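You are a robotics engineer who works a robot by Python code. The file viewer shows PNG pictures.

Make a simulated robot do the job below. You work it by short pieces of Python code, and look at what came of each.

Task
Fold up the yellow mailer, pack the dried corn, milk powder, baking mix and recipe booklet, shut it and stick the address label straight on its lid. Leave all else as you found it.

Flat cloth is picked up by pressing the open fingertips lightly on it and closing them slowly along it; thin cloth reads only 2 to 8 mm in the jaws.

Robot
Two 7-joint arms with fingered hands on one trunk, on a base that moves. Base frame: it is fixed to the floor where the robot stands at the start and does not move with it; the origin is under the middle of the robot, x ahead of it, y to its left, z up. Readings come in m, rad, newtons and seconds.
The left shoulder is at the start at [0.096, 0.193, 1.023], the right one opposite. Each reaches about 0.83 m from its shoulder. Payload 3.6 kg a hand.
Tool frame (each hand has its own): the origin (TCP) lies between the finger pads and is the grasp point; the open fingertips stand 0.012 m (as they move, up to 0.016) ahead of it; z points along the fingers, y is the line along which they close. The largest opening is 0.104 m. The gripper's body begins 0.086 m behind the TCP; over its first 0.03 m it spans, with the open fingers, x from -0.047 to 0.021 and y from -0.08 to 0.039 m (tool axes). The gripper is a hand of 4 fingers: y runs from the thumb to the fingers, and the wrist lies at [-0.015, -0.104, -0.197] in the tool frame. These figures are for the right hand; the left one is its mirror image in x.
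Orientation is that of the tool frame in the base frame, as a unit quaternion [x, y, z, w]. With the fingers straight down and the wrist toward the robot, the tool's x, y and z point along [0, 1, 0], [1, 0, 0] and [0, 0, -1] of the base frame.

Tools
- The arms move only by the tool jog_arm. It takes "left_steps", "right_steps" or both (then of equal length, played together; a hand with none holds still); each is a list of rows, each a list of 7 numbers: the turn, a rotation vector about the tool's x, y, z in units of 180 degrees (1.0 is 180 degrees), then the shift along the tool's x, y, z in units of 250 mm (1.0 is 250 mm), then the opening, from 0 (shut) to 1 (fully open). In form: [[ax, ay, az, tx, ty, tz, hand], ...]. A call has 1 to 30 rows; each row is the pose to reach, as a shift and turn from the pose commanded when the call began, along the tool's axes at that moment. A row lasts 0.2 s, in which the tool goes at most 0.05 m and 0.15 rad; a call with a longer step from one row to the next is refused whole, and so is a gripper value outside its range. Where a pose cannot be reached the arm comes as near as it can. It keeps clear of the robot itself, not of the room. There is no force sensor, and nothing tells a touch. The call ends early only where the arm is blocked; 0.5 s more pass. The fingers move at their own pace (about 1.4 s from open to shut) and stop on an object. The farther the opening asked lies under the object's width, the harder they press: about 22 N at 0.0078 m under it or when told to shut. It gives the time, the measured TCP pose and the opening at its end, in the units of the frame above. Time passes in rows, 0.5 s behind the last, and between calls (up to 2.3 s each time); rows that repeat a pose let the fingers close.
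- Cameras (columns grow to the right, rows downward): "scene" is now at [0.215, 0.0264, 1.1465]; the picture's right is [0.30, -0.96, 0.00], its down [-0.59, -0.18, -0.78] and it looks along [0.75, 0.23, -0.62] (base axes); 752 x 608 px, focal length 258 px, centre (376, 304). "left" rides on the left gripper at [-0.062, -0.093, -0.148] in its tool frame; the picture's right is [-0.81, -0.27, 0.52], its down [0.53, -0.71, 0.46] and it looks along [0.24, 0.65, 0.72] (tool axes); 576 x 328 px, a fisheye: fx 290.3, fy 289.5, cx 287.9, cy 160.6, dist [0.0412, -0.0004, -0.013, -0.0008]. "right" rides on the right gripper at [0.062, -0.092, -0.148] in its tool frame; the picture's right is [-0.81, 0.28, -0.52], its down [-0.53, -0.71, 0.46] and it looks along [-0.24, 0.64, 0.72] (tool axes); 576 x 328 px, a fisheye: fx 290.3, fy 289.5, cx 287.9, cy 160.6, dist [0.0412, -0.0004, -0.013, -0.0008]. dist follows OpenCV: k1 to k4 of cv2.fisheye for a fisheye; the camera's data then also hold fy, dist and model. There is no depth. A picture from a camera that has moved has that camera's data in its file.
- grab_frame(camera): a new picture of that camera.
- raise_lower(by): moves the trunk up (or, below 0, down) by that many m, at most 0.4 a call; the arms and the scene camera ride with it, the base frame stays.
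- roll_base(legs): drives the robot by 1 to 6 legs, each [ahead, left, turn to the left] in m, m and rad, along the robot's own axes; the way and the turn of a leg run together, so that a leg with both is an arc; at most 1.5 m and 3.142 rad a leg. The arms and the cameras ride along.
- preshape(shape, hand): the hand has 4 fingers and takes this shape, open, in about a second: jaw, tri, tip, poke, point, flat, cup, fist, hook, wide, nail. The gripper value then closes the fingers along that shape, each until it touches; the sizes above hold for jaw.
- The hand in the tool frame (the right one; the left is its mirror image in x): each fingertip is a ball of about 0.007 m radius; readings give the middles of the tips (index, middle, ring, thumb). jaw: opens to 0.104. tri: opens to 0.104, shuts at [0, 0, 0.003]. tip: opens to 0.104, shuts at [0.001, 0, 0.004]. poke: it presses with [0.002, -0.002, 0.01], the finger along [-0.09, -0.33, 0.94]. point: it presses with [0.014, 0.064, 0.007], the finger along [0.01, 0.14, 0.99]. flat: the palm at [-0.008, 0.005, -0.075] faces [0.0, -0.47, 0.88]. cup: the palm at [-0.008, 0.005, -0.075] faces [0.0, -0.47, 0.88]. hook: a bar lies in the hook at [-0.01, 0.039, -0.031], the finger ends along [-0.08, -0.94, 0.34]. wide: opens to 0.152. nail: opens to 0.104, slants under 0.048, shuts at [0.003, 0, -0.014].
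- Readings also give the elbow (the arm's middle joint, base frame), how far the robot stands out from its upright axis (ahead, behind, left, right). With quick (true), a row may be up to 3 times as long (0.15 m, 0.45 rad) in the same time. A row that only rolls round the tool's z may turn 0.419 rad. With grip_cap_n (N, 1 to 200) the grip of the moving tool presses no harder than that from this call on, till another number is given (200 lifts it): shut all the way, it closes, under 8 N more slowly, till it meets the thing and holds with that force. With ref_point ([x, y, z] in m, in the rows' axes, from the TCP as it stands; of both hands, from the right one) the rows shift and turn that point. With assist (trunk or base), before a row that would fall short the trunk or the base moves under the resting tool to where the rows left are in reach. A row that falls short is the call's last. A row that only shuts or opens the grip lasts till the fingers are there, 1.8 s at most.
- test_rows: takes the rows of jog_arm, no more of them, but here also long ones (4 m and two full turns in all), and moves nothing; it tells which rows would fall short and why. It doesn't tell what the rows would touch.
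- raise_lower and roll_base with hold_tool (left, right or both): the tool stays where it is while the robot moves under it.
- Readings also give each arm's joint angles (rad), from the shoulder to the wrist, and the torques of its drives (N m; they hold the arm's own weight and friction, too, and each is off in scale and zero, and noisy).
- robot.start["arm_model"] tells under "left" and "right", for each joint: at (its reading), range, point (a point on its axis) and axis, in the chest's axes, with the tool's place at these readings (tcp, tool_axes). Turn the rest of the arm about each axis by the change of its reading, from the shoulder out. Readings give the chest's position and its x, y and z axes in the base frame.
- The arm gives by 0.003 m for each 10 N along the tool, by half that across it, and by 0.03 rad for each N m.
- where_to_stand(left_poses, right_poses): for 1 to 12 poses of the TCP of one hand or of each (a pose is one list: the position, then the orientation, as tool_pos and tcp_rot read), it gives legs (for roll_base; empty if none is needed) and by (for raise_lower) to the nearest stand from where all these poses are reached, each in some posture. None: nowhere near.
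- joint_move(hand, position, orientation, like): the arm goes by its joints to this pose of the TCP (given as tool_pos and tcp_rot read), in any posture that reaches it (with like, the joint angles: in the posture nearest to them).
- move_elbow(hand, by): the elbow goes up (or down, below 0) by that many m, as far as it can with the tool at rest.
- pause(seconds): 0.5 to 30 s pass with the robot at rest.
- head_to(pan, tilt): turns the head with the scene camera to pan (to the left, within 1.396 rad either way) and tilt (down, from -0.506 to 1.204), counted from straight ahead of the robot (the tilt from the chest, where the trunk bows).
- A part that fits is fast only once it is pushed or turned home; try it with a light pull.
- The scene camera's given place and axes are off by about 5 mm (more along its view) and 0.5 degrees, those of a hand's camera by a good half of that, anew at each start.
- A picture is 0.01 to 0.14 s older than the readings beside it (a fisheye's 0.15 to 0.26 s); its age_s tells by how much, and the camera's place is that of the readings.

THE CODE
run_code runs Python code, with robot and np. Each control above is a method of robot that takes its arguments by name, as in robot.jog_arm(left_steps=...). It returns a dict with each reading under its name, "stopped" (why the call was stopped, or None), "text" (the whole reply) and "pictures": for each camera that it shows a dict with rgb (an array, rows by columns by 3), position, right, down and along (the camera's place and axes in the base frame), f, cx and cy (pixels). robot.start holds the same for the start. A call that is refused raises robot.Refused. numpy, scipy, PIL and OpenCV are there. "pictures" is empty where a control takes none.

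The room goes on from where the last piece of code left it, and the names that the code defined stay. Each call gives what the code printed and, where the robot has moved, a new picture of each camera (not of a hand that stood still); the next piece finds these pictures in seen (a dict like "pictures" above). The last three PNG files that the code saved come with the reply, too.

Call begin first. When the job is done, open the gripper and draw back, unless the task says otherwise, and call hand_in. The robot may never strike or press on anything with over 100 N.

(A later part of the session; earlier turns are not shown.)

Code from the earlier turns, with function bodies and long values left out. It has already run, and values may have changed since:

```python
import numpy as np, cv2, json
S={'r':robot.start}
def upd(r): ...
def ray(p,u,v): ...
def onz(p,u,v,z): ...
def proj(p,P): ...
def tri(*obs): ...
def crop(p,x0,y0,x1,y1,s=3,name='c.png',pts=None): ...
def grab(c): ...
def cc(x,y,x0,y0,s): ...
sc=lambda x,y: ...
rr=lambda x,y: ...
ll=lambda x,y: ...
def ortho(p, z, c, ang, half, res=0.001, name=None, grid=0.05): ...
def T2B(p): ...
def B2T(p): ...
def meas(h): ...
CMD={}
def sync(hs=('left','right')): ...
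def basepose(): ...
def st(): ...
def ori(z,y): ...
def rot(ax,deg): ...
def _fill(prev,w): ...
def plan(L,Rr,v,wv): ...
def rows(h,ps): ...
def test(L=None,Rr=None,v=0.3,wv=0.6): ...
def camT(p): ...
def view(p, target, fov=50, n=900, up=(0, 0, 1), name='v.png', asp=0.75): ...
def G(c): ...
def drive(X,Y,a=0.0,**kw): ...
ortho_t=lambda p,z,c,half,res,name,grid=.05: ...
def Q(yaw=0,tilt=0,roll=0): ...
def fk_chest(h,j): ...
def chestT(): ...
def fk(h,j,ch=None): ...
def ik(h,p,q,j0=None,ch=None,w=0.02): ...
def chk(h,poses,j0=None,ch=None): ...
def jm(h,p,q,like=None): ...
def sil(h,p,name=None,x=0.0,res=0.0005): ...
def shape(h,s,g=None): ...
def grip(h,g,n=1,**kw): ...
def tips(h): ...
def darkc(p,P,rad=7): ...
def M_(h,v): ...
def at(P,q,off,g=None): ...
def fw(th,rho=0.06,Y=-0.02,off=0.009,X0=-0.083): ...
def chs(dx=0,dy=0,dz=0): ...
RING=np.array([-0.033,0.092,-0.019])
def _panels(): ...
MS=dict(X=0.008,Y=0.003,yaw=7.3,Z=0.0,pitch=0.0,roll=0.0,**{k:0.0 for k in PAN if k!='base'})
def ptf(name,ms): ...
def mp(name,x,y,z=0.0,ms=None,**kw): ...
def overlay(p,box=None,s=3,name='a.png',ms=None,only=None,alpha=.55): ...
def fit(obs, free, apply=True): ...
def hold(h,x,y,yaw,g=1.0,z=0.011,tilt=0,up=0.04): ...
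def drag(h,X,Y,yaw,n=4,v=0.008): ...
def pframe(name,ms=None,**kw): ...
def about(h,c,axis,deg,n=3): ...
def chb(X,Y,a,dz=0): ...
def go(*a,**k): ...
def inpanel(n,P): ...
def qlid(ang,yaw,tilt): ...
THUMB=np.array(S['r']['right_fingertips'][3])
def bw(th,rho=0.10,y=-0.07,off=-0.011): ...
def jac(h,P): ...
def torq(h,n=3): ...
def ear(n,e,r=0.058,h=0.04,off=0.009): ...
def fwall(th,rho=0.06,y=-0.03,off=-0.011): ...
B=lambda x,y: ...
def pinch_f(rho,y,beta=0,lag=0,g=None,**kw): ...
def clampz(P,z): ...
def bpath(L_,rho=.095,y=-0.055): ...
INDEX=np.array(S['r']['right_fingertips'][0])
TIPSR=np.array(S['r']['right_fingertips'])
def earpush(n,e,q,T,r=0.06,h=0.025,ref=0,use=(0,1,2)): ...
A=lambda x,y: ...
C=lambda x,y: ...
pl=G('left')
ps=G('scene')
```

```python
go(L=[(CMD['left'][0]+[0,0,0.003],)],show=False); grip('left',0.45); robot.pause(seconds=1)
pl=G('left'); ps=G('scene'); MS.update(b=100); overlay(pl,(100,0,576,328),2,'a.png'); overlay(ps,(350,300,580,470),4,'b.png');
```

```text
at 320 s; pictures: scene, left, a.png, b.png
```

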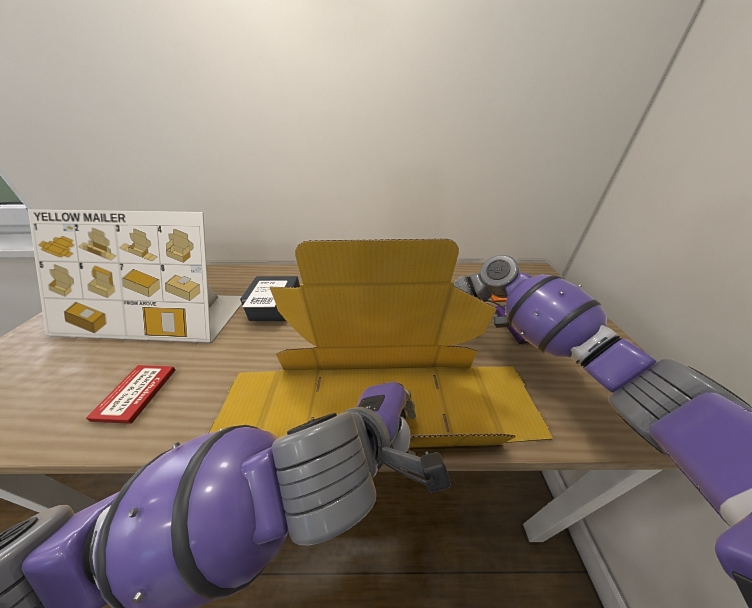

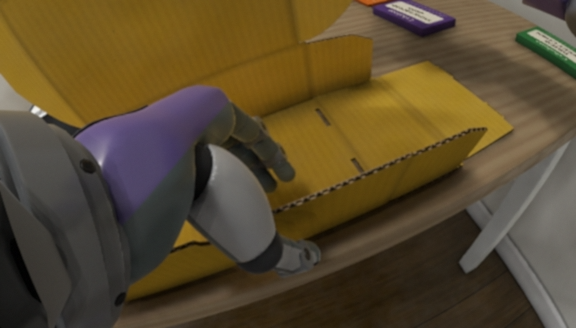

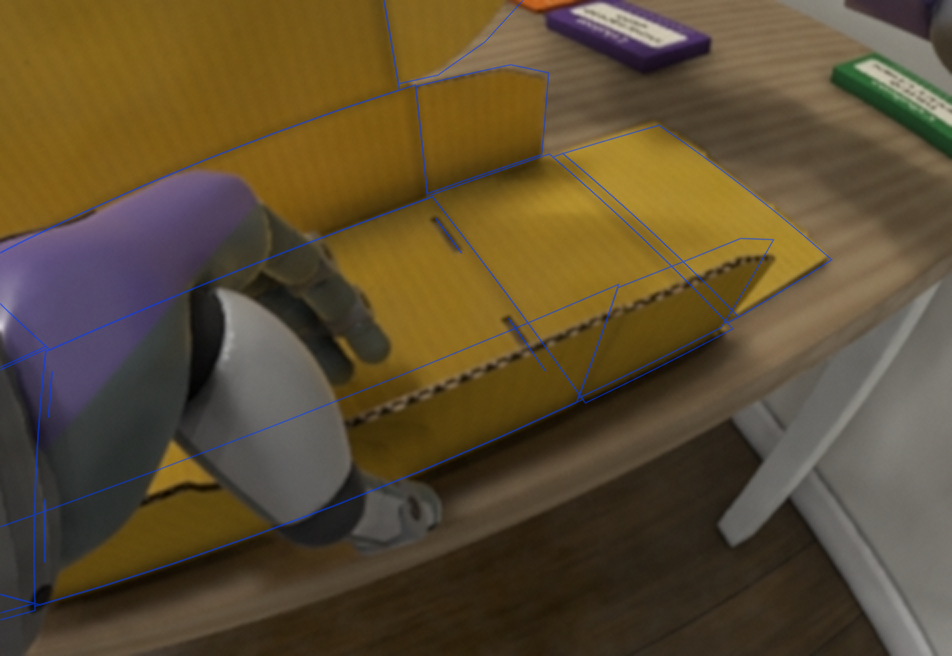

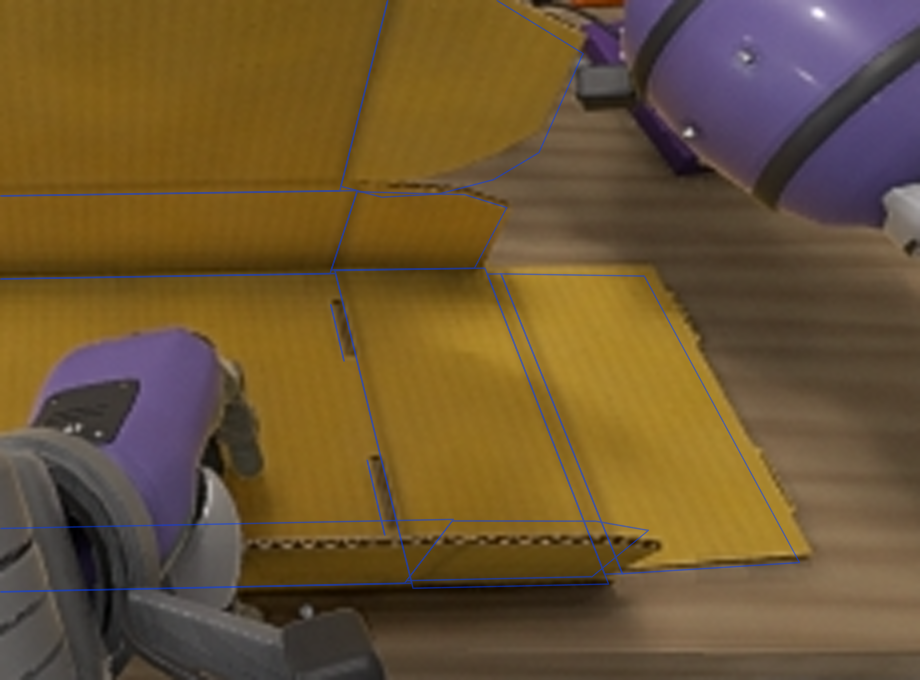

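```python
MS.update(f=76)
go(L=[pinch_f(0.047,-0.045,22,f=78,lag=-5,g=0.15)],v=0.005,show=False); grip('left',0.0,n=3,grip_cap_n=20)
go(L=[pinch_f(0.0455,-0.045,22,f=t,lag=l) for t,l in[(88,-10),(103,-11),(118,-11)]],v=0.005,wv=0.05); robot.pause(seconds=4)
pl=G('left'); overlay(pl,(200,0,576,328),2,'b.png',dict(MS,f=118));
```

```text
L p [-0.0821  0.0532  0.0441] err [ 0.0006 -0.0011  0.001 ] 0.4deg y [ 0.78  0.01 -0.62] z [-0.57 -0.39 -0.72] w 0.0 elb [-0.22  0.36  0.16] j [ 1.54  0.08 -1.13  1.66  1.14 -1.67  1.3 ]
R p [0.1593 0.0131 0.0271] err [-0.0015  0.0005 -0.0001] 0.3deg y [-0.17  0.95  0.26] z [ 0.31  0.3  -0.9 ] w 0.0958 elb [-0.14 -0.25  0.16] j [ 1.2   0.84 -0.48  1.35  1.76 -1.14 -1.48]
base (array([-0.4895,  0.0672]), np.float64(0.3319803971544043)) trunk [-0.353, 0.183] t 326.6
at 331 s; pictures: scene, left, b.png
```

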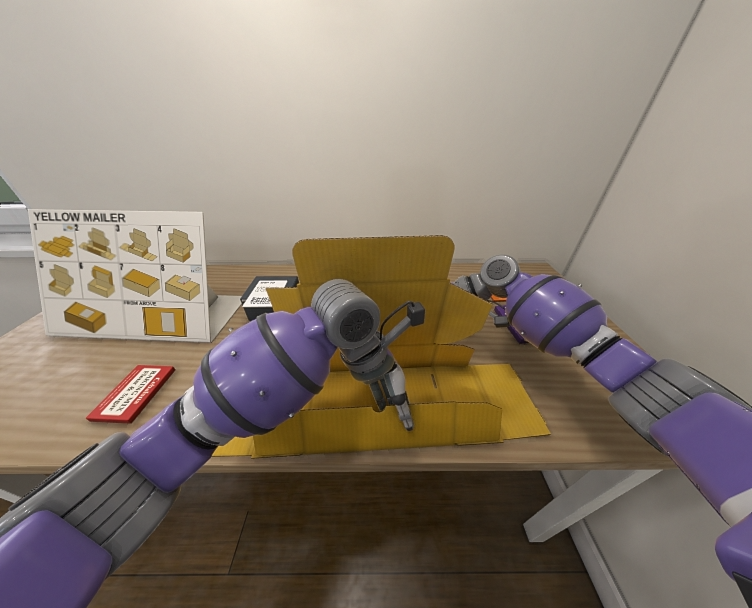

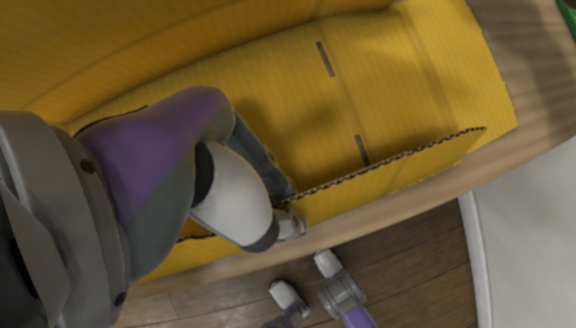

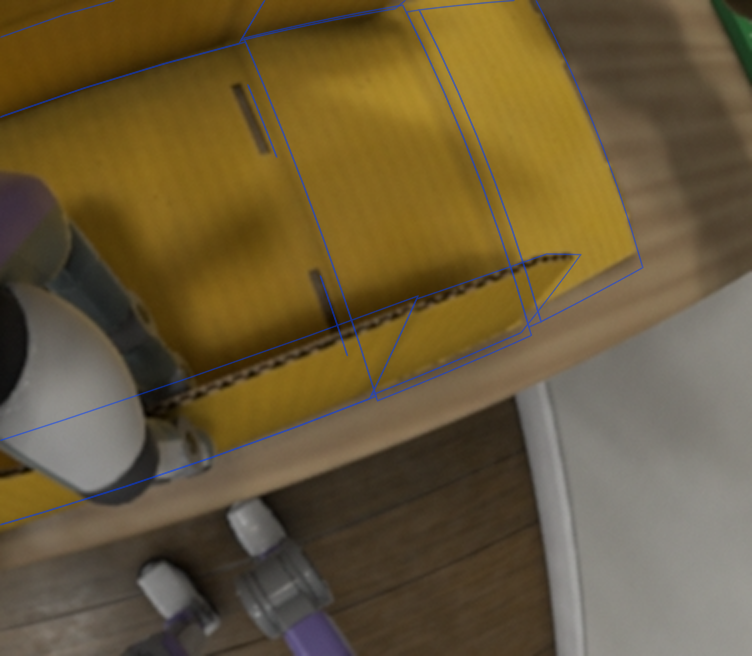

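```python
MS.update(X=-0.022,Y=0.103,yaw=1.5)
go(L=[pinch_f(0.0465,-0.048,22,f=t,lag=l) for t,l in[(103,-7),(88,0)]],v=0.005,wv=0.05,show=False); grip('left',0.45); robot.pause(seconds=2)
MS.update(f=86)
pl=G('left'); ps=G('scene'); overlay(pl,(100,0,576,328),2,'a.png'); overlay(ps,(350,300,580,470),4,'b.png');
```

```text
at 338 s; pictures: scene, left, a.png, b.png
```

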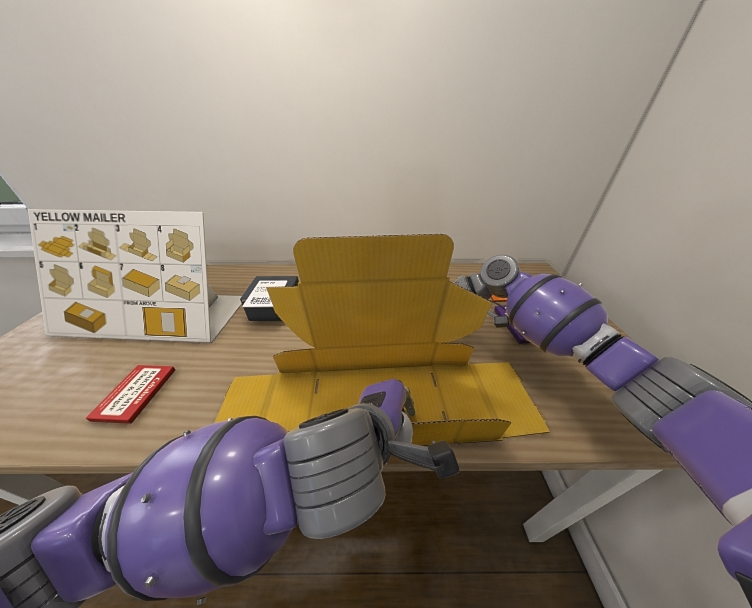

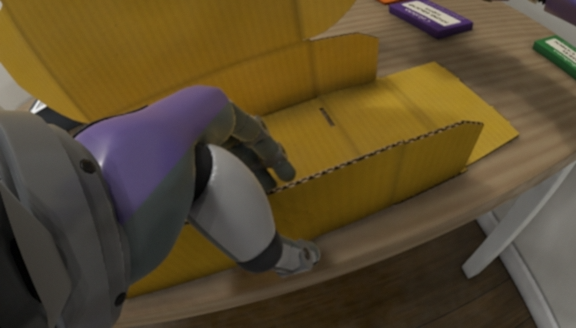

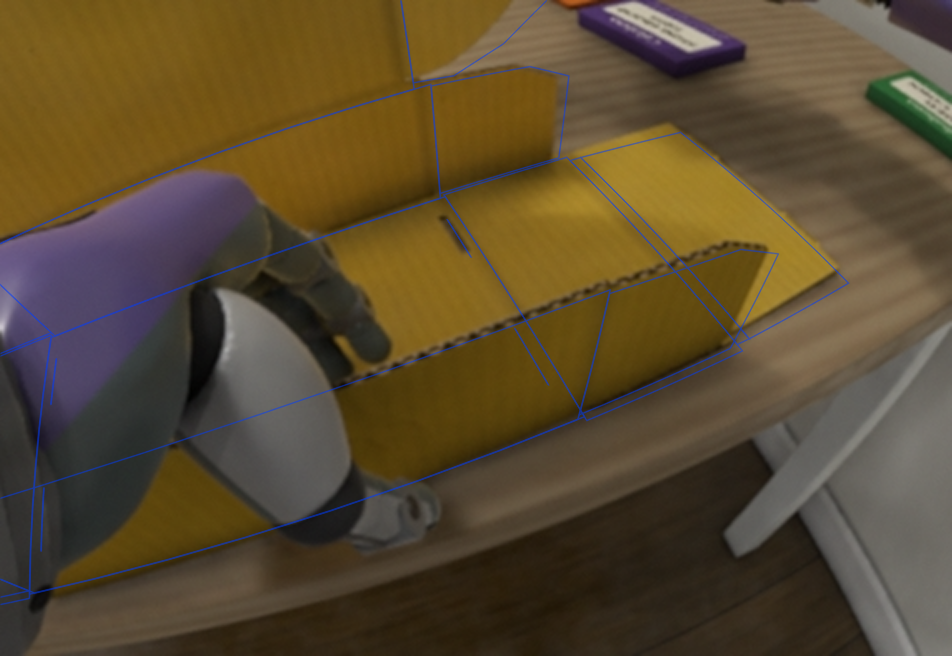

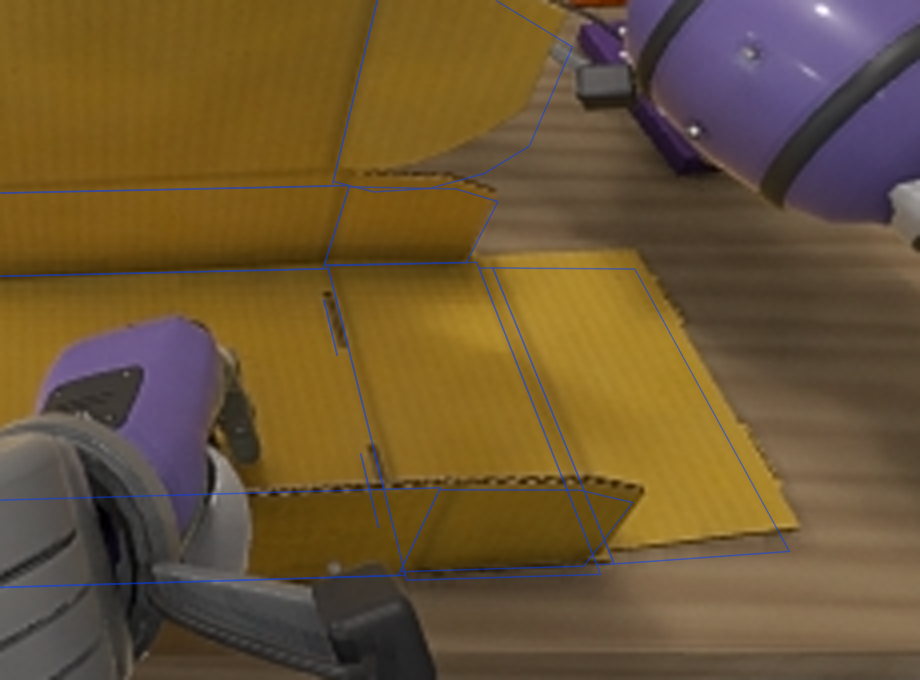

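```python
A=lambda x,y:(ps,*cc(x,y,350,300,4)); C=lambda x,y:(pl,*cc(x,y,100,0,2))
fit([(*A(799,527),'iR',-.075,-.2905),(*A(637,250),'iR',.075,-.2905),(*A(337,320),'base',.043,-.1185),(*A(643,489),'efR',-.144,-.199),(*A(497,190),'ebR',.144,-.199),(ps,232,377,'iL',.075,.2905),(ps,317,386,'base',.043,.1185),(ps,273,356,'ebL',.144,.199),
 (*C(837,270),'iR',-.075,-.2905),(*C(671,124),'iR',.075,-.2905),(*C(454,235),'base',.043,-.1185),(*C(767,249),'efR',-.144,-.199),(*C(556,76),'ebR',.144,-.199)],['X','Y','yaw','f','b'])
def pinchL(y=-0.048,press=0.002):
    go(L=[pinch_f(0.047,y,22,lag=-2,g=0.15)],v=0.005,show=False); grip('left',0.0,n=3,grip_cap_n=20); go(L=[(CMD['left'][0]+[0,0,-press],)],show=False)
pinchL(press=0.003)
qe=qlid(0,60,10)
go(Rr=[at(mp('base',0.17,-0.225,0.065),qlid(10,80,10),RING),at(mp('base',0.10,-0.24,0.06),qlid(0,70,10),RING),at(mp('base',0.03,-0.225,0.06),qe,RING),at(mp('base',0.04,-0.085,0.062),qe,RING)],v=0.02)
go(Rr=[at(mp('b',.08+.062,-.085,.009,b=t),qe,RING) for t in(97,85,68)],v=0.005,show=False)
pl=G('left'); overlay(pl,(100,0,576,328),2,'a.png',dict(MS,b=68))
go(Rr=[at(mp('base',0.045,-0.10,0.062),qe,RING)],v=0.008,show=False); robot.pause(seconds=2)
pl=G('left'); overlay(pl,(100,0,576,328),2,'b.png',dict(MS,b=87));
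```

```text
{'X': -0.0217, 'Y': 0.1023, 'yaw': 3.1382, 'f': 85.014, 'b': 99.4504} res [-3.7  0.9 -3.   1.6 -2.4  0.1 -2.1  0.1 -1.6  0.3  2.1 -0.7 -1.7 -0.6 -2.5  0.   1.7  0.1 -0.3  1.1  0.4 -0.7  3.9 -3.1  2.  -2.4]
L p [-0.1031  0.0485  0.05  ] err [ 0.001  -0.0012  0.0038] 0.2deg y [1.   0.05 0.06] z [ 0.07 -0.37 -0.93] w 0.0011 elb [-0.26  0.4   0.13] j [ 1.45  0.26 -1.41  2.26  0.33 -1.54  1.56]
R p [-0.0462 -0.0432  0.0273] err [-0.0001  0.0002 -0.0025] 0.4deg y [0.44 0.88 0.17] z [ 0.08  0.15 -0.99] w 0.0958 elb [-0.2  -0.34  0.42] j [ 0.16  1.99 -0.34  2.32  2.25  0.08 -0.85]
base (array([-0.4895,  0.0672]), np.float64(0.3319803971544043)) trunk [-0.353, 0.183] t 347.9
at 355 s; pictures: scene, right, left, a.png, b.png
```

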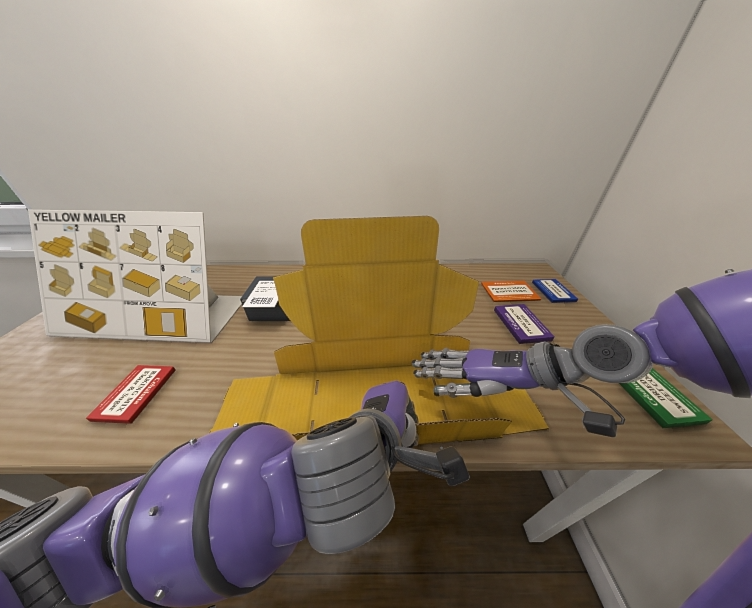

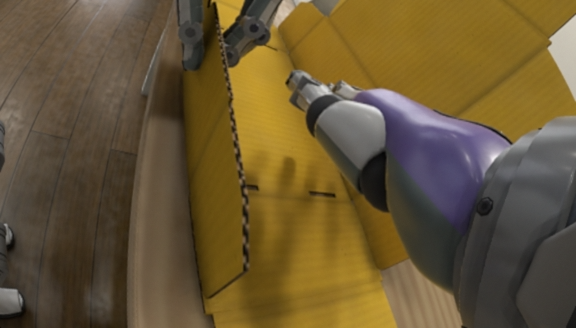

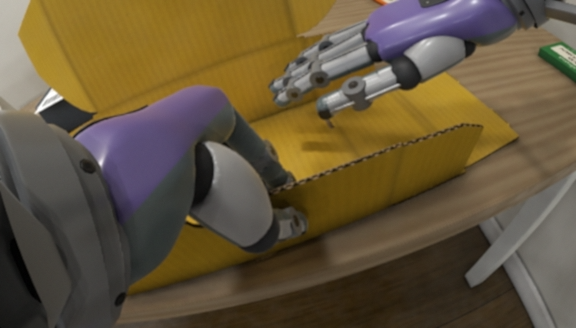

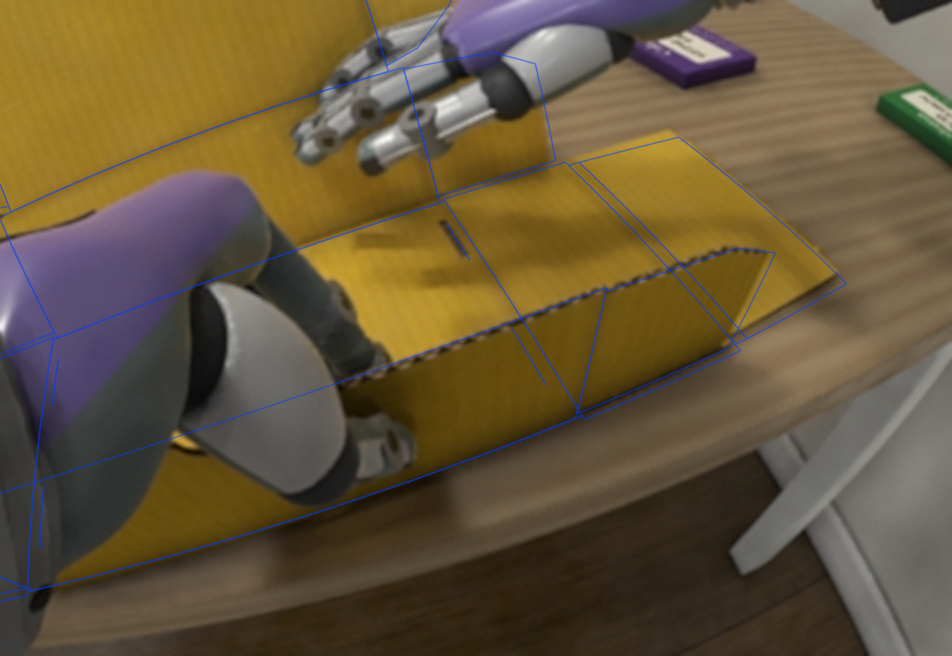

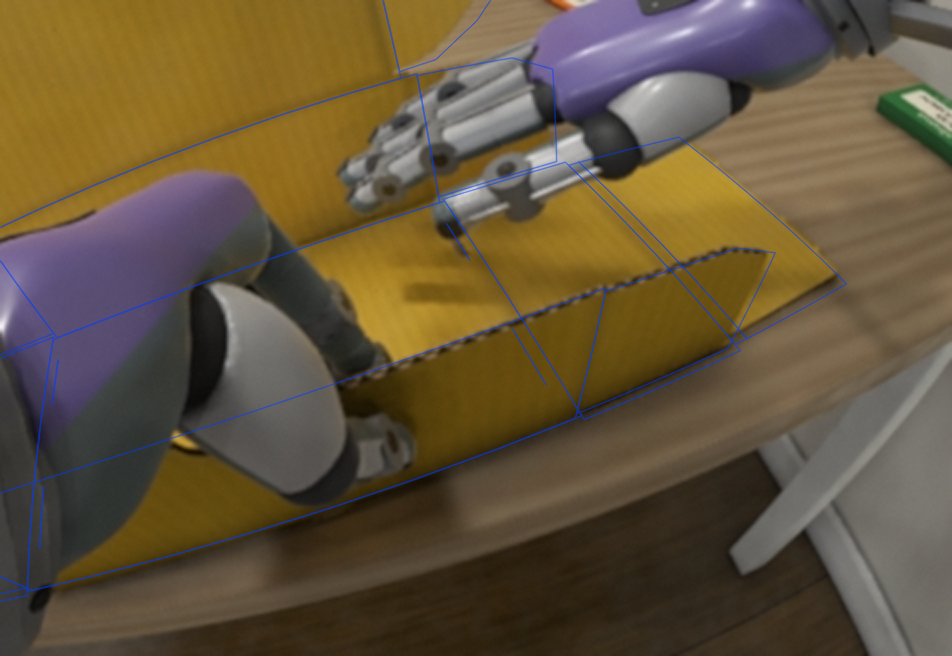

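```python
MS.update(b=86,ebR=0,X=-0.02)
qe=qlid(0,86,8); w=earpush('ebR',-22,qe,TIPSR,r=.062,h=.028)
go(Rr=[at(mp('base',0.045,-0.235,0.055),qlid(0,68,10),RING),at(mp('base',0.11,-0.235,0.04),qlid(0,80,8),INDEX),w],v=0.015,show=False)
go(Rr=[earpush('ebR',e,qlid(0,y_,8),TIPSR,r=r_,h=.028) for e,y_,r_ in[(0,88,.06),(20,88,.06),(40,88,.06),(60,86,.062),(80,82,.065),(100,76,.068),(122,70,.07)]],v=0.008,wv=0.05); robot.pause(seconds=4)
pl=G('left'); overlay(pl,(200,0,576,260),3,'a.png',dict(MS,ebR=122));
```

```text
L p [-0.1032  0.0485  0.0502] err [ 0.0009 -0.0012  0.004 ] 0.2deg y [1.   0.05 0.05] z [ 0.07 -0.37 -0.93] w 0.0004 elb [-0.26  0.4   0.13] j [ 1.45  0.26 -1.41  2.26  0.33 -1.54  1.56]
R p [-0.019  -0.0944 -0.0018] err [0.0007 0.0004 0.0008] 0.4deg y [0.28 0.95 0.14] z [ 0.03  0.13 -0.99] w 0.0958 elb [-0.24 -0.38  0.32] j [ 1.1   1.63 -1.08  2.03  2.16 -0.48 -1.09]
base (array([-0.4895,  0.0672]), np.float64(0.3319803971544043)) trunk [-0.353, 0.183] t 365.5
at 370 s; pictures: scene, right, a.png
```

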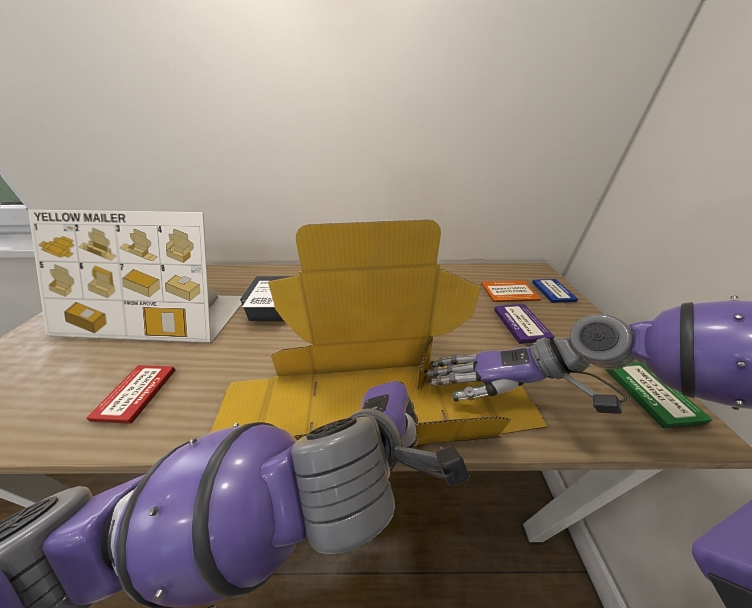

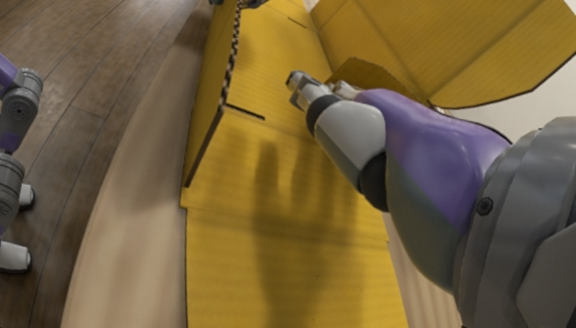

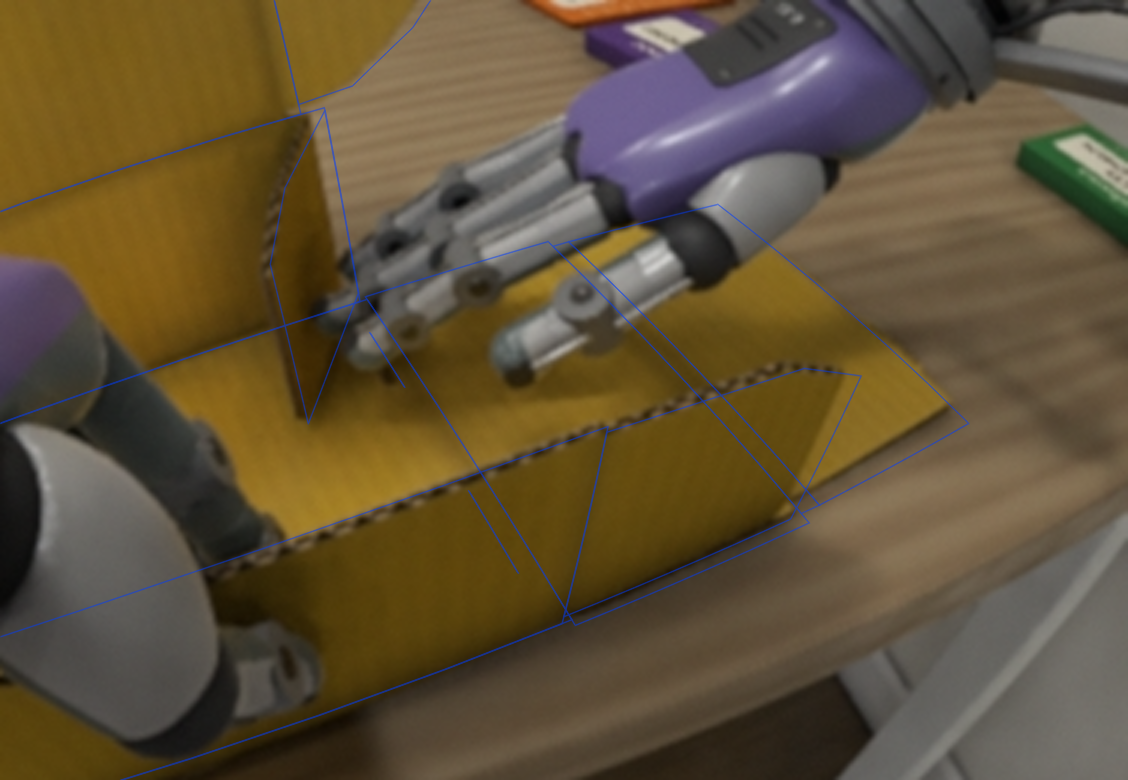

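```python
MS.update(X=-0.02,Y=0.105,yaw=4.2,b=88,ebR=90,f=85)
p,q,g=CMD['right']; qe=qlid(0,82,8)
w=earpush('efR',-24,qe,TIPSR,r=.06,h=.03,ref=2)
pth=[(p+[0,-0.05,0.003],),at(mp('base',-0.02,-0.235,0.04),qe,RING),at(mp('base',-0.115,-0.235,0.04),qe,RING),w]
sw=[earpush('efR',e,qlid(0,y_,8),TIPSR,r=r_,h=.028,ref=2) for e,y_,r_ in[(0,80,.06),(20,80,.06),(40,80,.06),(60,82,.062),(80,84,.065),(100,86,.068),(122,88,.07)]]
chk('right',pth[1:]+sw[::2])
go(Rr=pth,v=0.015)
pl=G('left'); overlay(pl,(200,0,576,260),3,'a.png');
```

```text
r [-0.062 -0.217  0.011] e 0.0000 0.0 j [ 1.29  1.84 -1.38  1.82  2.65 -0.88 -1.85] marg 0.22 elb [-0.28 -0.39  0.36] wr [-0.06 -0.35  0.19]
r [-0.156 -0.224  0.011] e 0.0000 0.0 j [ 1.34  2.06 -1.63  2.06  2.71 -0.79 -2.06] marg 0.15 elb [-0.34 -0.39  0.4 ] wr [-0.15 -0.36  0.19]
r [-0.161 -0.165 -0.004] e 0.0000 0.0 j [ 1.28  1.99 -1.59  2.22  2.64 -0.57 -1.95] marg 0.23 elb [-0.32 -0.39  0.39] wr [-0.15 -0.3   0.18]
r [-0.14  -0.171 -0.004] e 0.0000 0.0 j [ 1.28  1.96 -1.55  2.16  2.65 -0.59 -1.91] marg 0.21 elb [-0.31 -0.39  0.39] wr [-0.14 -0.3   0.18]
r [-0.1  -0.16 -0.  ] e 0.0000 0.0 j [ 1.26  1.87 -1.43  2.08  2.58 -0.63 -1.76] marg 0.28 elb [-0.29 -0.39  0.37] wr [-0.1  -0.29  0.18]
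r [-0.066 -0.139  0.003] e 0.0000 0.0 j [ 1.27  1.75 -1.31  2.    2.45 -0.72 -1.61] marg 0.41 elb [-0.26 -0.39  0.34] wr [-0.06 -0.27  0.18]
r [-0.045 -0.102  0.004] e 0.0000 0.0 j [ 1.31  1.61 -1.25  1.96  2.3  -0.78 -1.44] marg 0.55 elb [-0.24 -0.38  0.32] wr [-0.02 -0.23  0.18]
L p [-0.1029  0.0488  0.0501] err [ 0.0011 -0.0009  0.0039] 0.2deg y [1.   0.05 0.05] z [ 0.07 -0.37 -0.93] w 0.0004 elb [-0.26  0.4   0.13] j [ 1.45  0.26 -1.4   2.26  0.34 -1.55  1.56]
R p [-0.1613 -0.1639 -0.0012] err [-0.0001  0.0008  0.0025] 0.2deg y [0.06 0.99 0.14] z [ 0.01  0.14 -0.99] w 0.0958 elb [-0.33 -0.39  0.38] j [ 1.39  2.   -1.65  2.23  2.54 -0.6  -1.86]
base (array([-0.4895,  0.0672]), np.float64(0.3319803971544043)) trunk [-0.353, 0.183] t 374.7
at 375 s; pictures: scene, right, a.png
```

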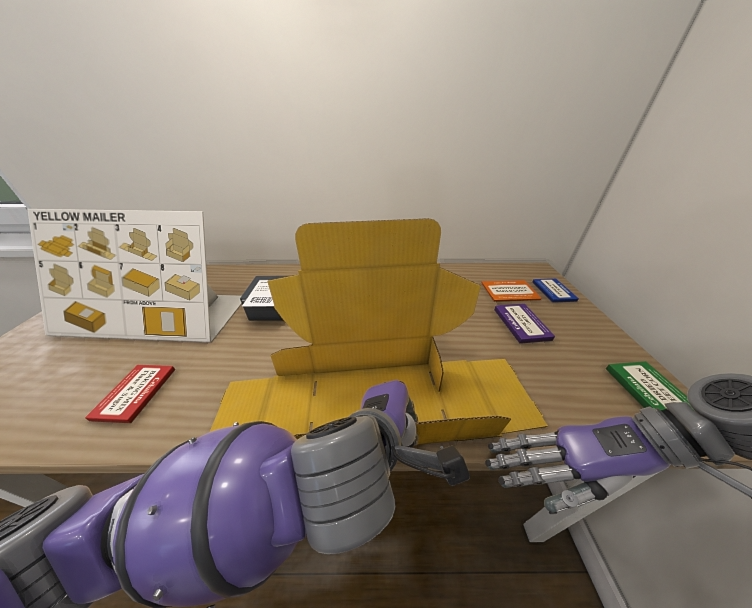

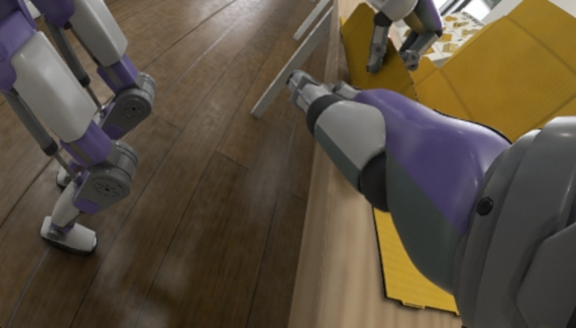

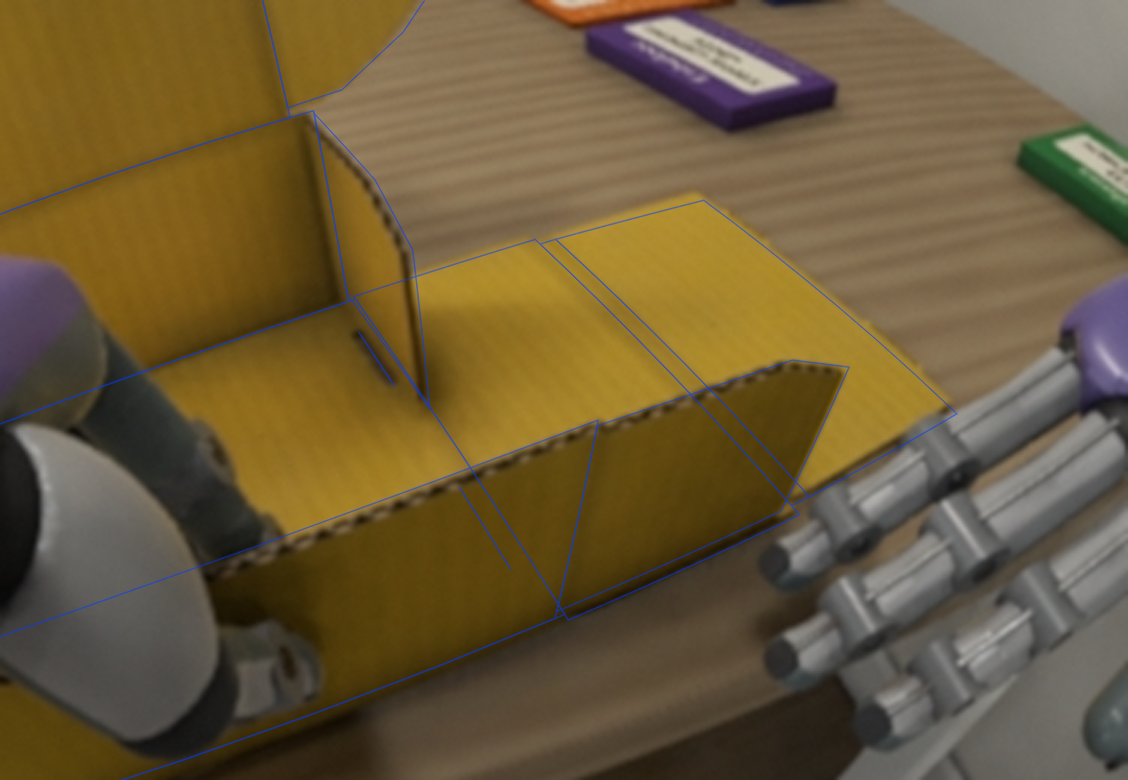

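```python
go(Rr=sw,v=0.008,wv=0.05,show=False); robot.pause(seconds=4)
pl=G('left'); overlay(pl,(200,0,576,260),2,'a.png',dict(MS,efR=120))
p,q,g=CMD['right']; go(Rr=[(p+[0.003,-0.07,0.003],)],v=0.01); robot.pause(seconds=1); MS.update(efR=90)
pl=G('left'); overlay(pl,(200,0,576,260),2,'b.png');
```

```text
L p [-0.103   0.0488  0.0501] err [ 0.0011 -0.0009  0.0039] 0.2deg y [1.   0.05 0.06] z [ 0.07 -0.37 -0.93] w 0.0 elb [-0.26  0.4   0.13] j [ 1.45  0.26 -1.4   2.26  0.34 -1.55  1.56]
R p [-0.0413 -0.1719  0.0083] err [0.0007 0.0003 0.0012] 0.2deg y [-0.04  0.99  0.14] z [-0.    0.14 -0.99] w 0.0 elb [-0.26 -0.39  0.34] j [ 1.37  1.71 -1.34  1.83  2.48 -0.92 -1.69]
base (array([-0.4895,  0.0672]), np.float64(0.3319803971544043)) trunk [-0.353, 0.183] t 385.4
at 386 s; pictures: scene, right, a.png, b.png
```

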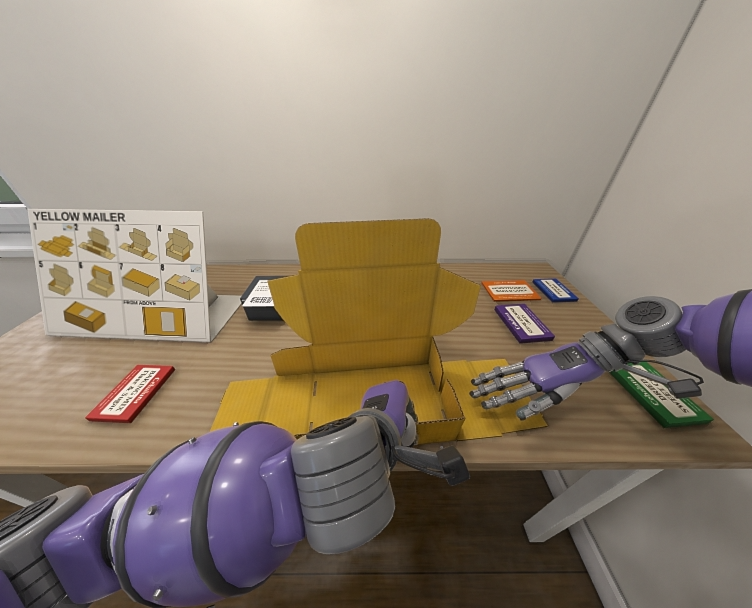

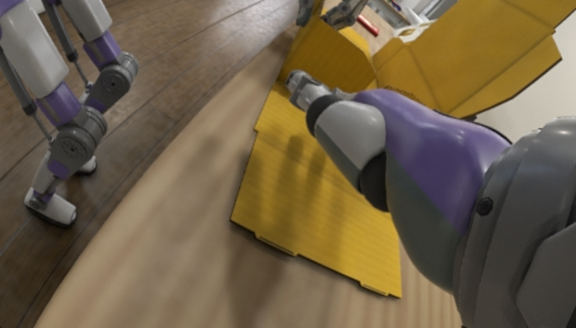

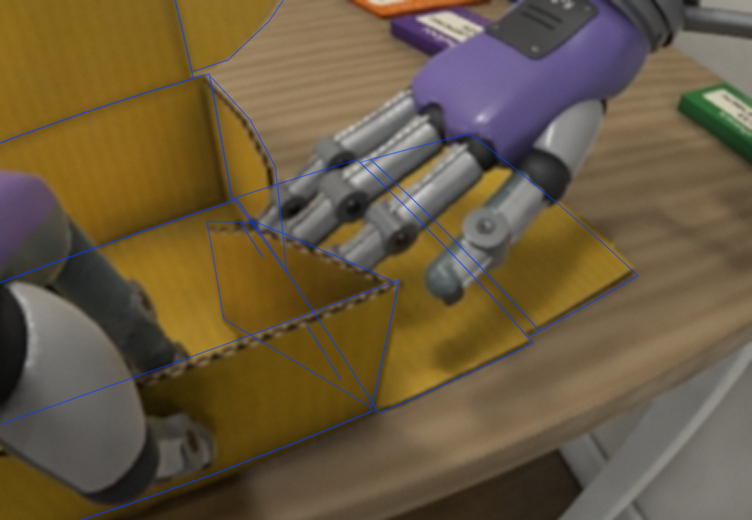

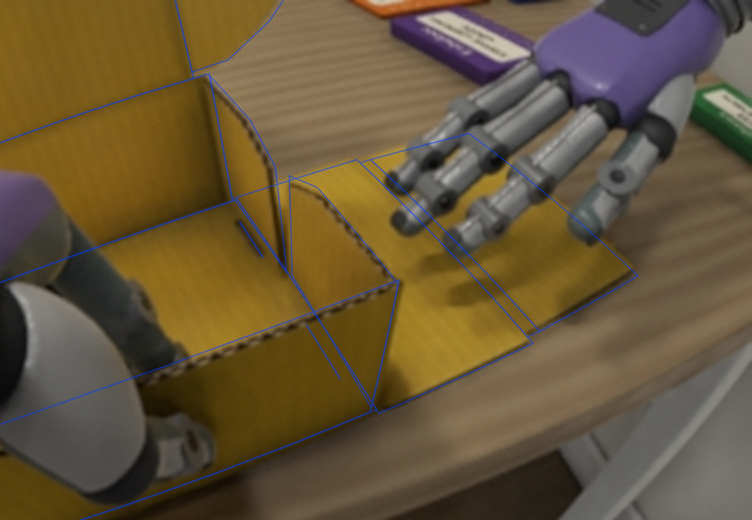

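```python
go(Rr=[(CMD['right'][0]+[0,0,0.12],),([-0.02,-0.24,0.2],Q(50,15))],show=False); shape('right','jaw',0.45)
go(L=[(CMD['left'][0]+[0,0,0.004],)],show=False)
drag('left',-0.025,0.025,0.0,n=3); grip('left',0.45)
p,q,g=CMD['left']; go(L=[(p-q.apply([0,0,0.06]),),([-0.08,0.16,0.2],Q(-35,15))])
```

```text
L p [-0.0814  0.1606  0.2023] err [-0.0014  0.0006  0.0023] 0.4deg y [ 0.79 -0.55  0.26] z [ 0.22 -0.15 -0.96] w 0.0441 elb [-0.28  0.51  0.24] j [ 1.77  0.61 -1.02  2.36  1.01 -1.31  0.68]
R p [-0.0202 -0.2382  0.2019] err [-0.0002  0.0018  0.0019] 0.3deg y [0.62 0.74 0.26] z [ 0.17  0.2  -0.97] w 0.0461 elb [-0.39 -0.39  0.39] j [ 1.67  2.17 -1.22  2.    2.53 -0.82 -1.03]
base (array([-0.4895,  0.0672]), np.float64(0.3319803971544043)) trunk [-0.353, 0.183] t 399.4
at 399 s; pictures: scene, right, left
```

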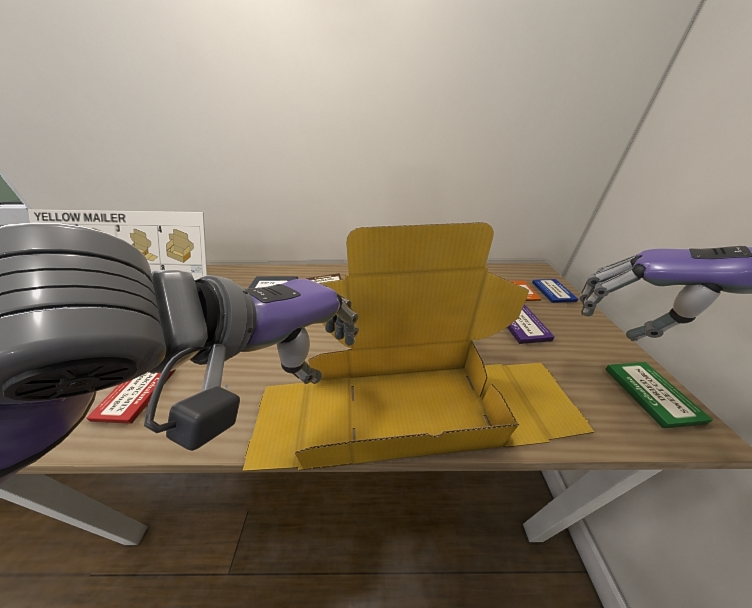

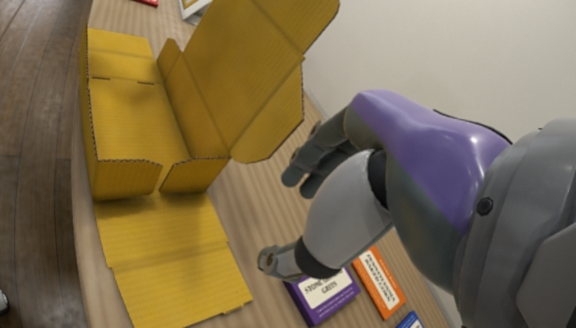

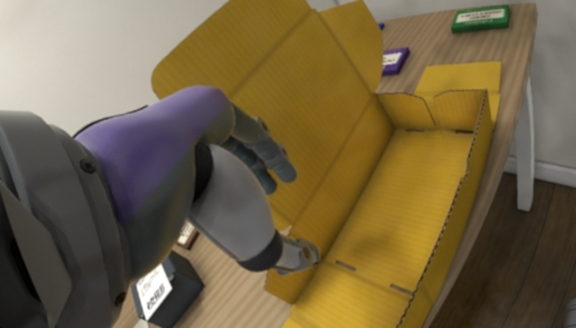

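```python
go(Rr=[([-0.07,-0.10,0.2],Q(35,15))],L=[([-0.07,0.26,0.2],Q(-15,15))],show=False)
drive(-0.50,0.055,np.radians(-15)); r=upd(robot.head_to(pan=0.26,tilt=0.7))
go(L=[([-0.02,0.30,0.2],Q(-50,15))],Rr=[([-0.12,0.0,0.17],Q(20,15))])
ps,pl,pr=G('scene'),G('left'),G('right'); MS.update(yaw=3,X=-0.028); overlay(ps,(170,180,620,500),3,'a.png'); overlay(pl,(200,0,576,328),2,'b.png');
```

```text
NOTE {'right hand out of reach, approached as far as the arm can': 'row 4 (row 4: joint 4 at its end (1 is at the shoulder); short by 0.005 m and 0.0 rad)'}
L p [-0.0718  0.2408  0.2024] err [0. 0. 0.] 0.0deg y [ 0.91 -0.32  0.26] z [ 0.25 -0.09 -0.97] w 0.0441 elb [-0.33  0.54  0.25] j [ 1.74  0.79 -0.96  2.4   0.96 -1.36  0.8 ]
R p [-0.0582 -0.1325  0.2003] err [0. 0. 0.] 0.0deg y [0.76 0.6  0.25] z [ 0.2   0.15 -0.97] w 0.046 elb [-0.4  -0.35  0.49] j [ 1.3   2.39 -0.97  2.51  2.33 -0.23 -0.49]
base (array([-0.4894,  0.0673]), np.float64(0.3319803971544043)) trunk [-0.353, 0.183] t 400.7
Traceback (most recent call last):
  File "code90", line 2, in <module>
    go(Rr=[([-0.07,-0.10,0.2],Q(35,15))],L=[([-0.07,0.26,0.2],Q(-15,15))],show=False)
    ~~^^^^^^^^^^^^^^^^^^^^^^^^^^^^^^^^^^^^^^^^^^^^^^^^^^^^^^^^^^^^^^^^^^^^^^^^^^^^^^^
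  File "code39", line 4, in go
    if not _go(*a,**k): raise RuntimeError('move fell short')
                        ^^^^^^^^^^^^^^^^^^^^^^^^^^^^^^^^^^^^^
RuntimeError: move fell short
at 401 s; pictures: scene, right, left
```

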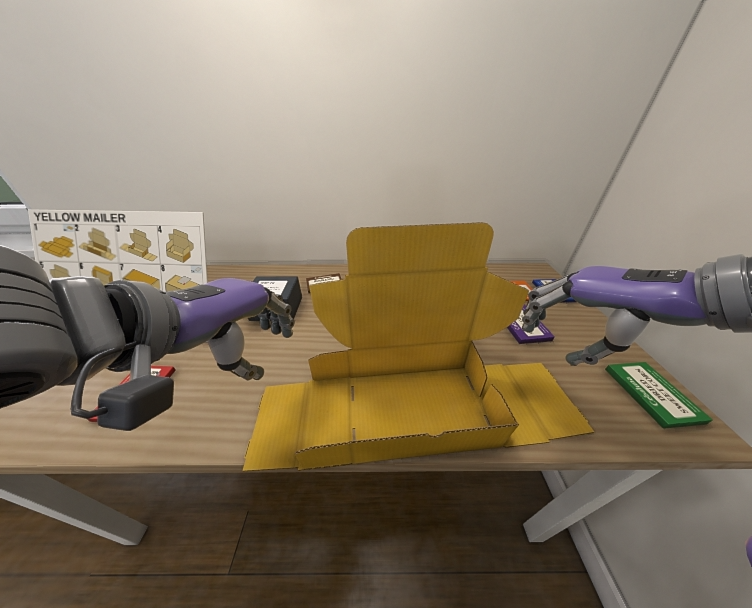

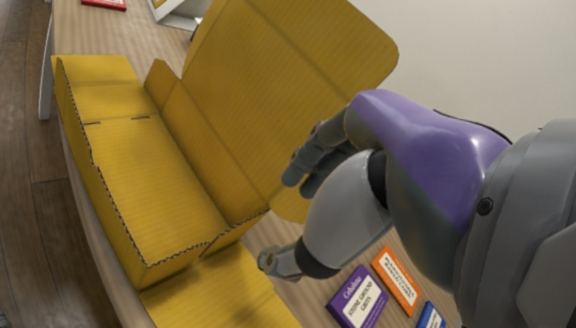

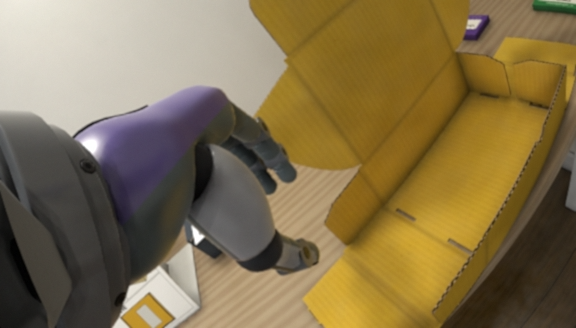

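```python
r=upd(robot.roll_base(legs=[[0,0,float(np.radians(-15)-basepose()[1])]],hold_tool='both')); sync(); st()
r=upd(robot.head_to(pan=0.2,tilt=0.7))
j=chk('right',[([-0.12,-0.04,0.2],Q(20,15))],[1.4,.5,-.9,2.2,.7,-1.4,.8]); jm('right',[-0.12,-0.04,0.2],Q(20,15),j)
go(L=[([-0.02,0.30,0.2],Q(-50,15))],show=False)
ps,pl,pr=G('scene'),G('left'),G('right'); MS.update(yaw=3,X=-0.028); overlay(ps,(170,180,620,500),3,'a.png'); overlay(pl,(200,0,576,328),2,'b.png');
```

```text
L p [-0.0723  0.2419  0.2011] err [0. 0. 0.] 0.0deg y [ 0.91 -0.32  0.26] z [ 0.24 -0.08 -0.97] w 0.0441 elb [-0.32  0.55  0.25] j [ 1.68  0.98 -0.88  2.5   0.98 -1.36  0.86]
R p [-0.0575 -0.1312  0.2013] err [0. 0. 0.] 0.0deg y [0.76 0.6  0.26] z [ 0.2   0.16 -0.97] w 0.046 elb [-0.39 -0.36  0.5 ] j [ 1.    2.29 -0.66  2.48  2.29 -0.15 -0.38]
base (array([-0.4863,  0.0681]), np.float64(0.1969803971544043)) trunk [-0.354, 0.183] t 402.6
r [-0.12 -0.04  0.2 ] e 0.0527 16.9 j [ 1.74  1.25 -0.7   2.5   1.42 -1.56  0.97] marg 0.01 elb [-0.21 -0.37  0.3 ] wr [-0.15 -0.11  0.42]
Traceback (most recent call last):
  File "code91", line 4, in <module>
    j=chk('right',[([-0.12,-0.04,0.2],Q(20,15))],[1.4,.5,-.9,2.2,.7,-1.4,.8]); jm('right',[-0.12,-0.04,0.2],Q(20,15),j)
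                                                                               ~~^^^^^^^^^^^^^^^^^^^^^^^^^^^^^^^^^^^^^^
  File "code16", line 20, in jm
    r=upd(robot.joint_move(hand=h,position=[float(x) for x in T2B(p)],orientation=[float(x) for x in (RT*q).as_quat()],**kw)); LOG.append(r['text']); sync([h]); st()
          ~~~~~~~~~~~~~~~~^^^^^^^^^^^^^^^^^^^^^^^^^^^^^^^^^^^^^^^^^^^^^^^^^^^^^^^^^^^^^^^^^^^^^^^^^^^^^^^^^^^^^^^^^^^^^^^^^^
Refused: it found no way there; nothing moved
at 404 s; pictures: scene
```

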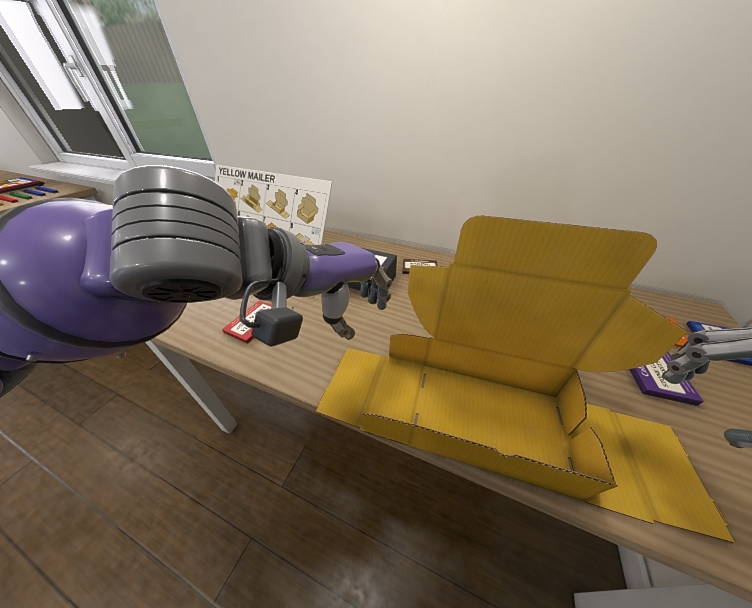

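```python
go(L=[([0.0,0.33,0.2],Q(-55,12))],show=False)
r=upd(robot.roll_base(legs=[[0,0,float(np.radians(-15)-basepose()[1])]],hold_tool='both')); sync(); st()
j=chk('right',[([-0.10,-0.04,0.18],Q(20,15))],[1.4,.5,-.9,2.2,.7,-1.4,.8]); jm('right',[-0.10,-0.04,0.18],Q(20,15),j)
ps,pl,pr=G('scene'),G('left'),G('right'); MS.update(yaw=3,X=-0.028); overlay(ps,(170,180,620,500),3,'a.png'); overlay(pl,(200,0,576,328),2,'b.png');
```

```text
L p [0.0004 0.3283 0.2006] err [0. 0. 0.] 0.0deg y [ 0.56 -0.8   0.21] z [ 0.12 -0.17 -0.98] w 0.0441 elb [-0.35  0.54  0.39] j [ 1.48  1.94 -0.94  2.01  2.37 -0.82 -0.83]
R p [-0.0574 -0.1318  0.201 ] err [0. 0. 0.] 0.0deg y [0.76 0.6  0.25] z [ 0.19  0.16 -0.97] w 0.046 elb [-0.38 -0.37  0.52] j [ 0.03  2.42  0.44  2.23  2.27 -0.07 -0.22]
base (array([-0.4914,  0.0669]), np.float64(-0.2650196028455958)) trunk [-0.353, 0.183] t 410.0
r [-0.1  -0.04  0.18] e 0.0074 2.0 j [ 1.57  0.56 -0.89  2.5   0.79 -1.66  0.89] marg 0.01 elb [-0.27 -0.35  0.19] wr [-0.22 -0.11  0.35]
Traceback (most recent call last):
  File "code92", line 4, in <module>
    j=chk('right',[([-0.10,-0.04,0.18],Q(20,15))],[1.4,.5,-.9,2.2,.7,-1.4,.8]); jm('right',[-0.10,-0.04,0.18],Q(20,15),j)
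                                                                                ~~^^^^^^^^^^^^^^^^^^^^^^^^^^^^^^^^^^^^^^^
  File "code16", line 20, in jm
    r=upd(robot.joint_move(hand=h,position=[float(x) for x in T2B(p)],orientation=[float(x) for x in (RT*q).as_quat()],**kw)); LOG.append(r['text']); sync([h]); st()
          ~~~~~~~~~~~~~~~~^^^^^^^^^^^^^^^^^^^^^^^^^^^^^^^^^^^^^^^^^^^^^^^^^^^^^^^^^^^^^^^^^^^^^^^^^^^^^^^^^^^^^^^^^^^^^^^^^^
Refused: it found no way there; nothing moved
at 410 s; pictures: scene, left
```

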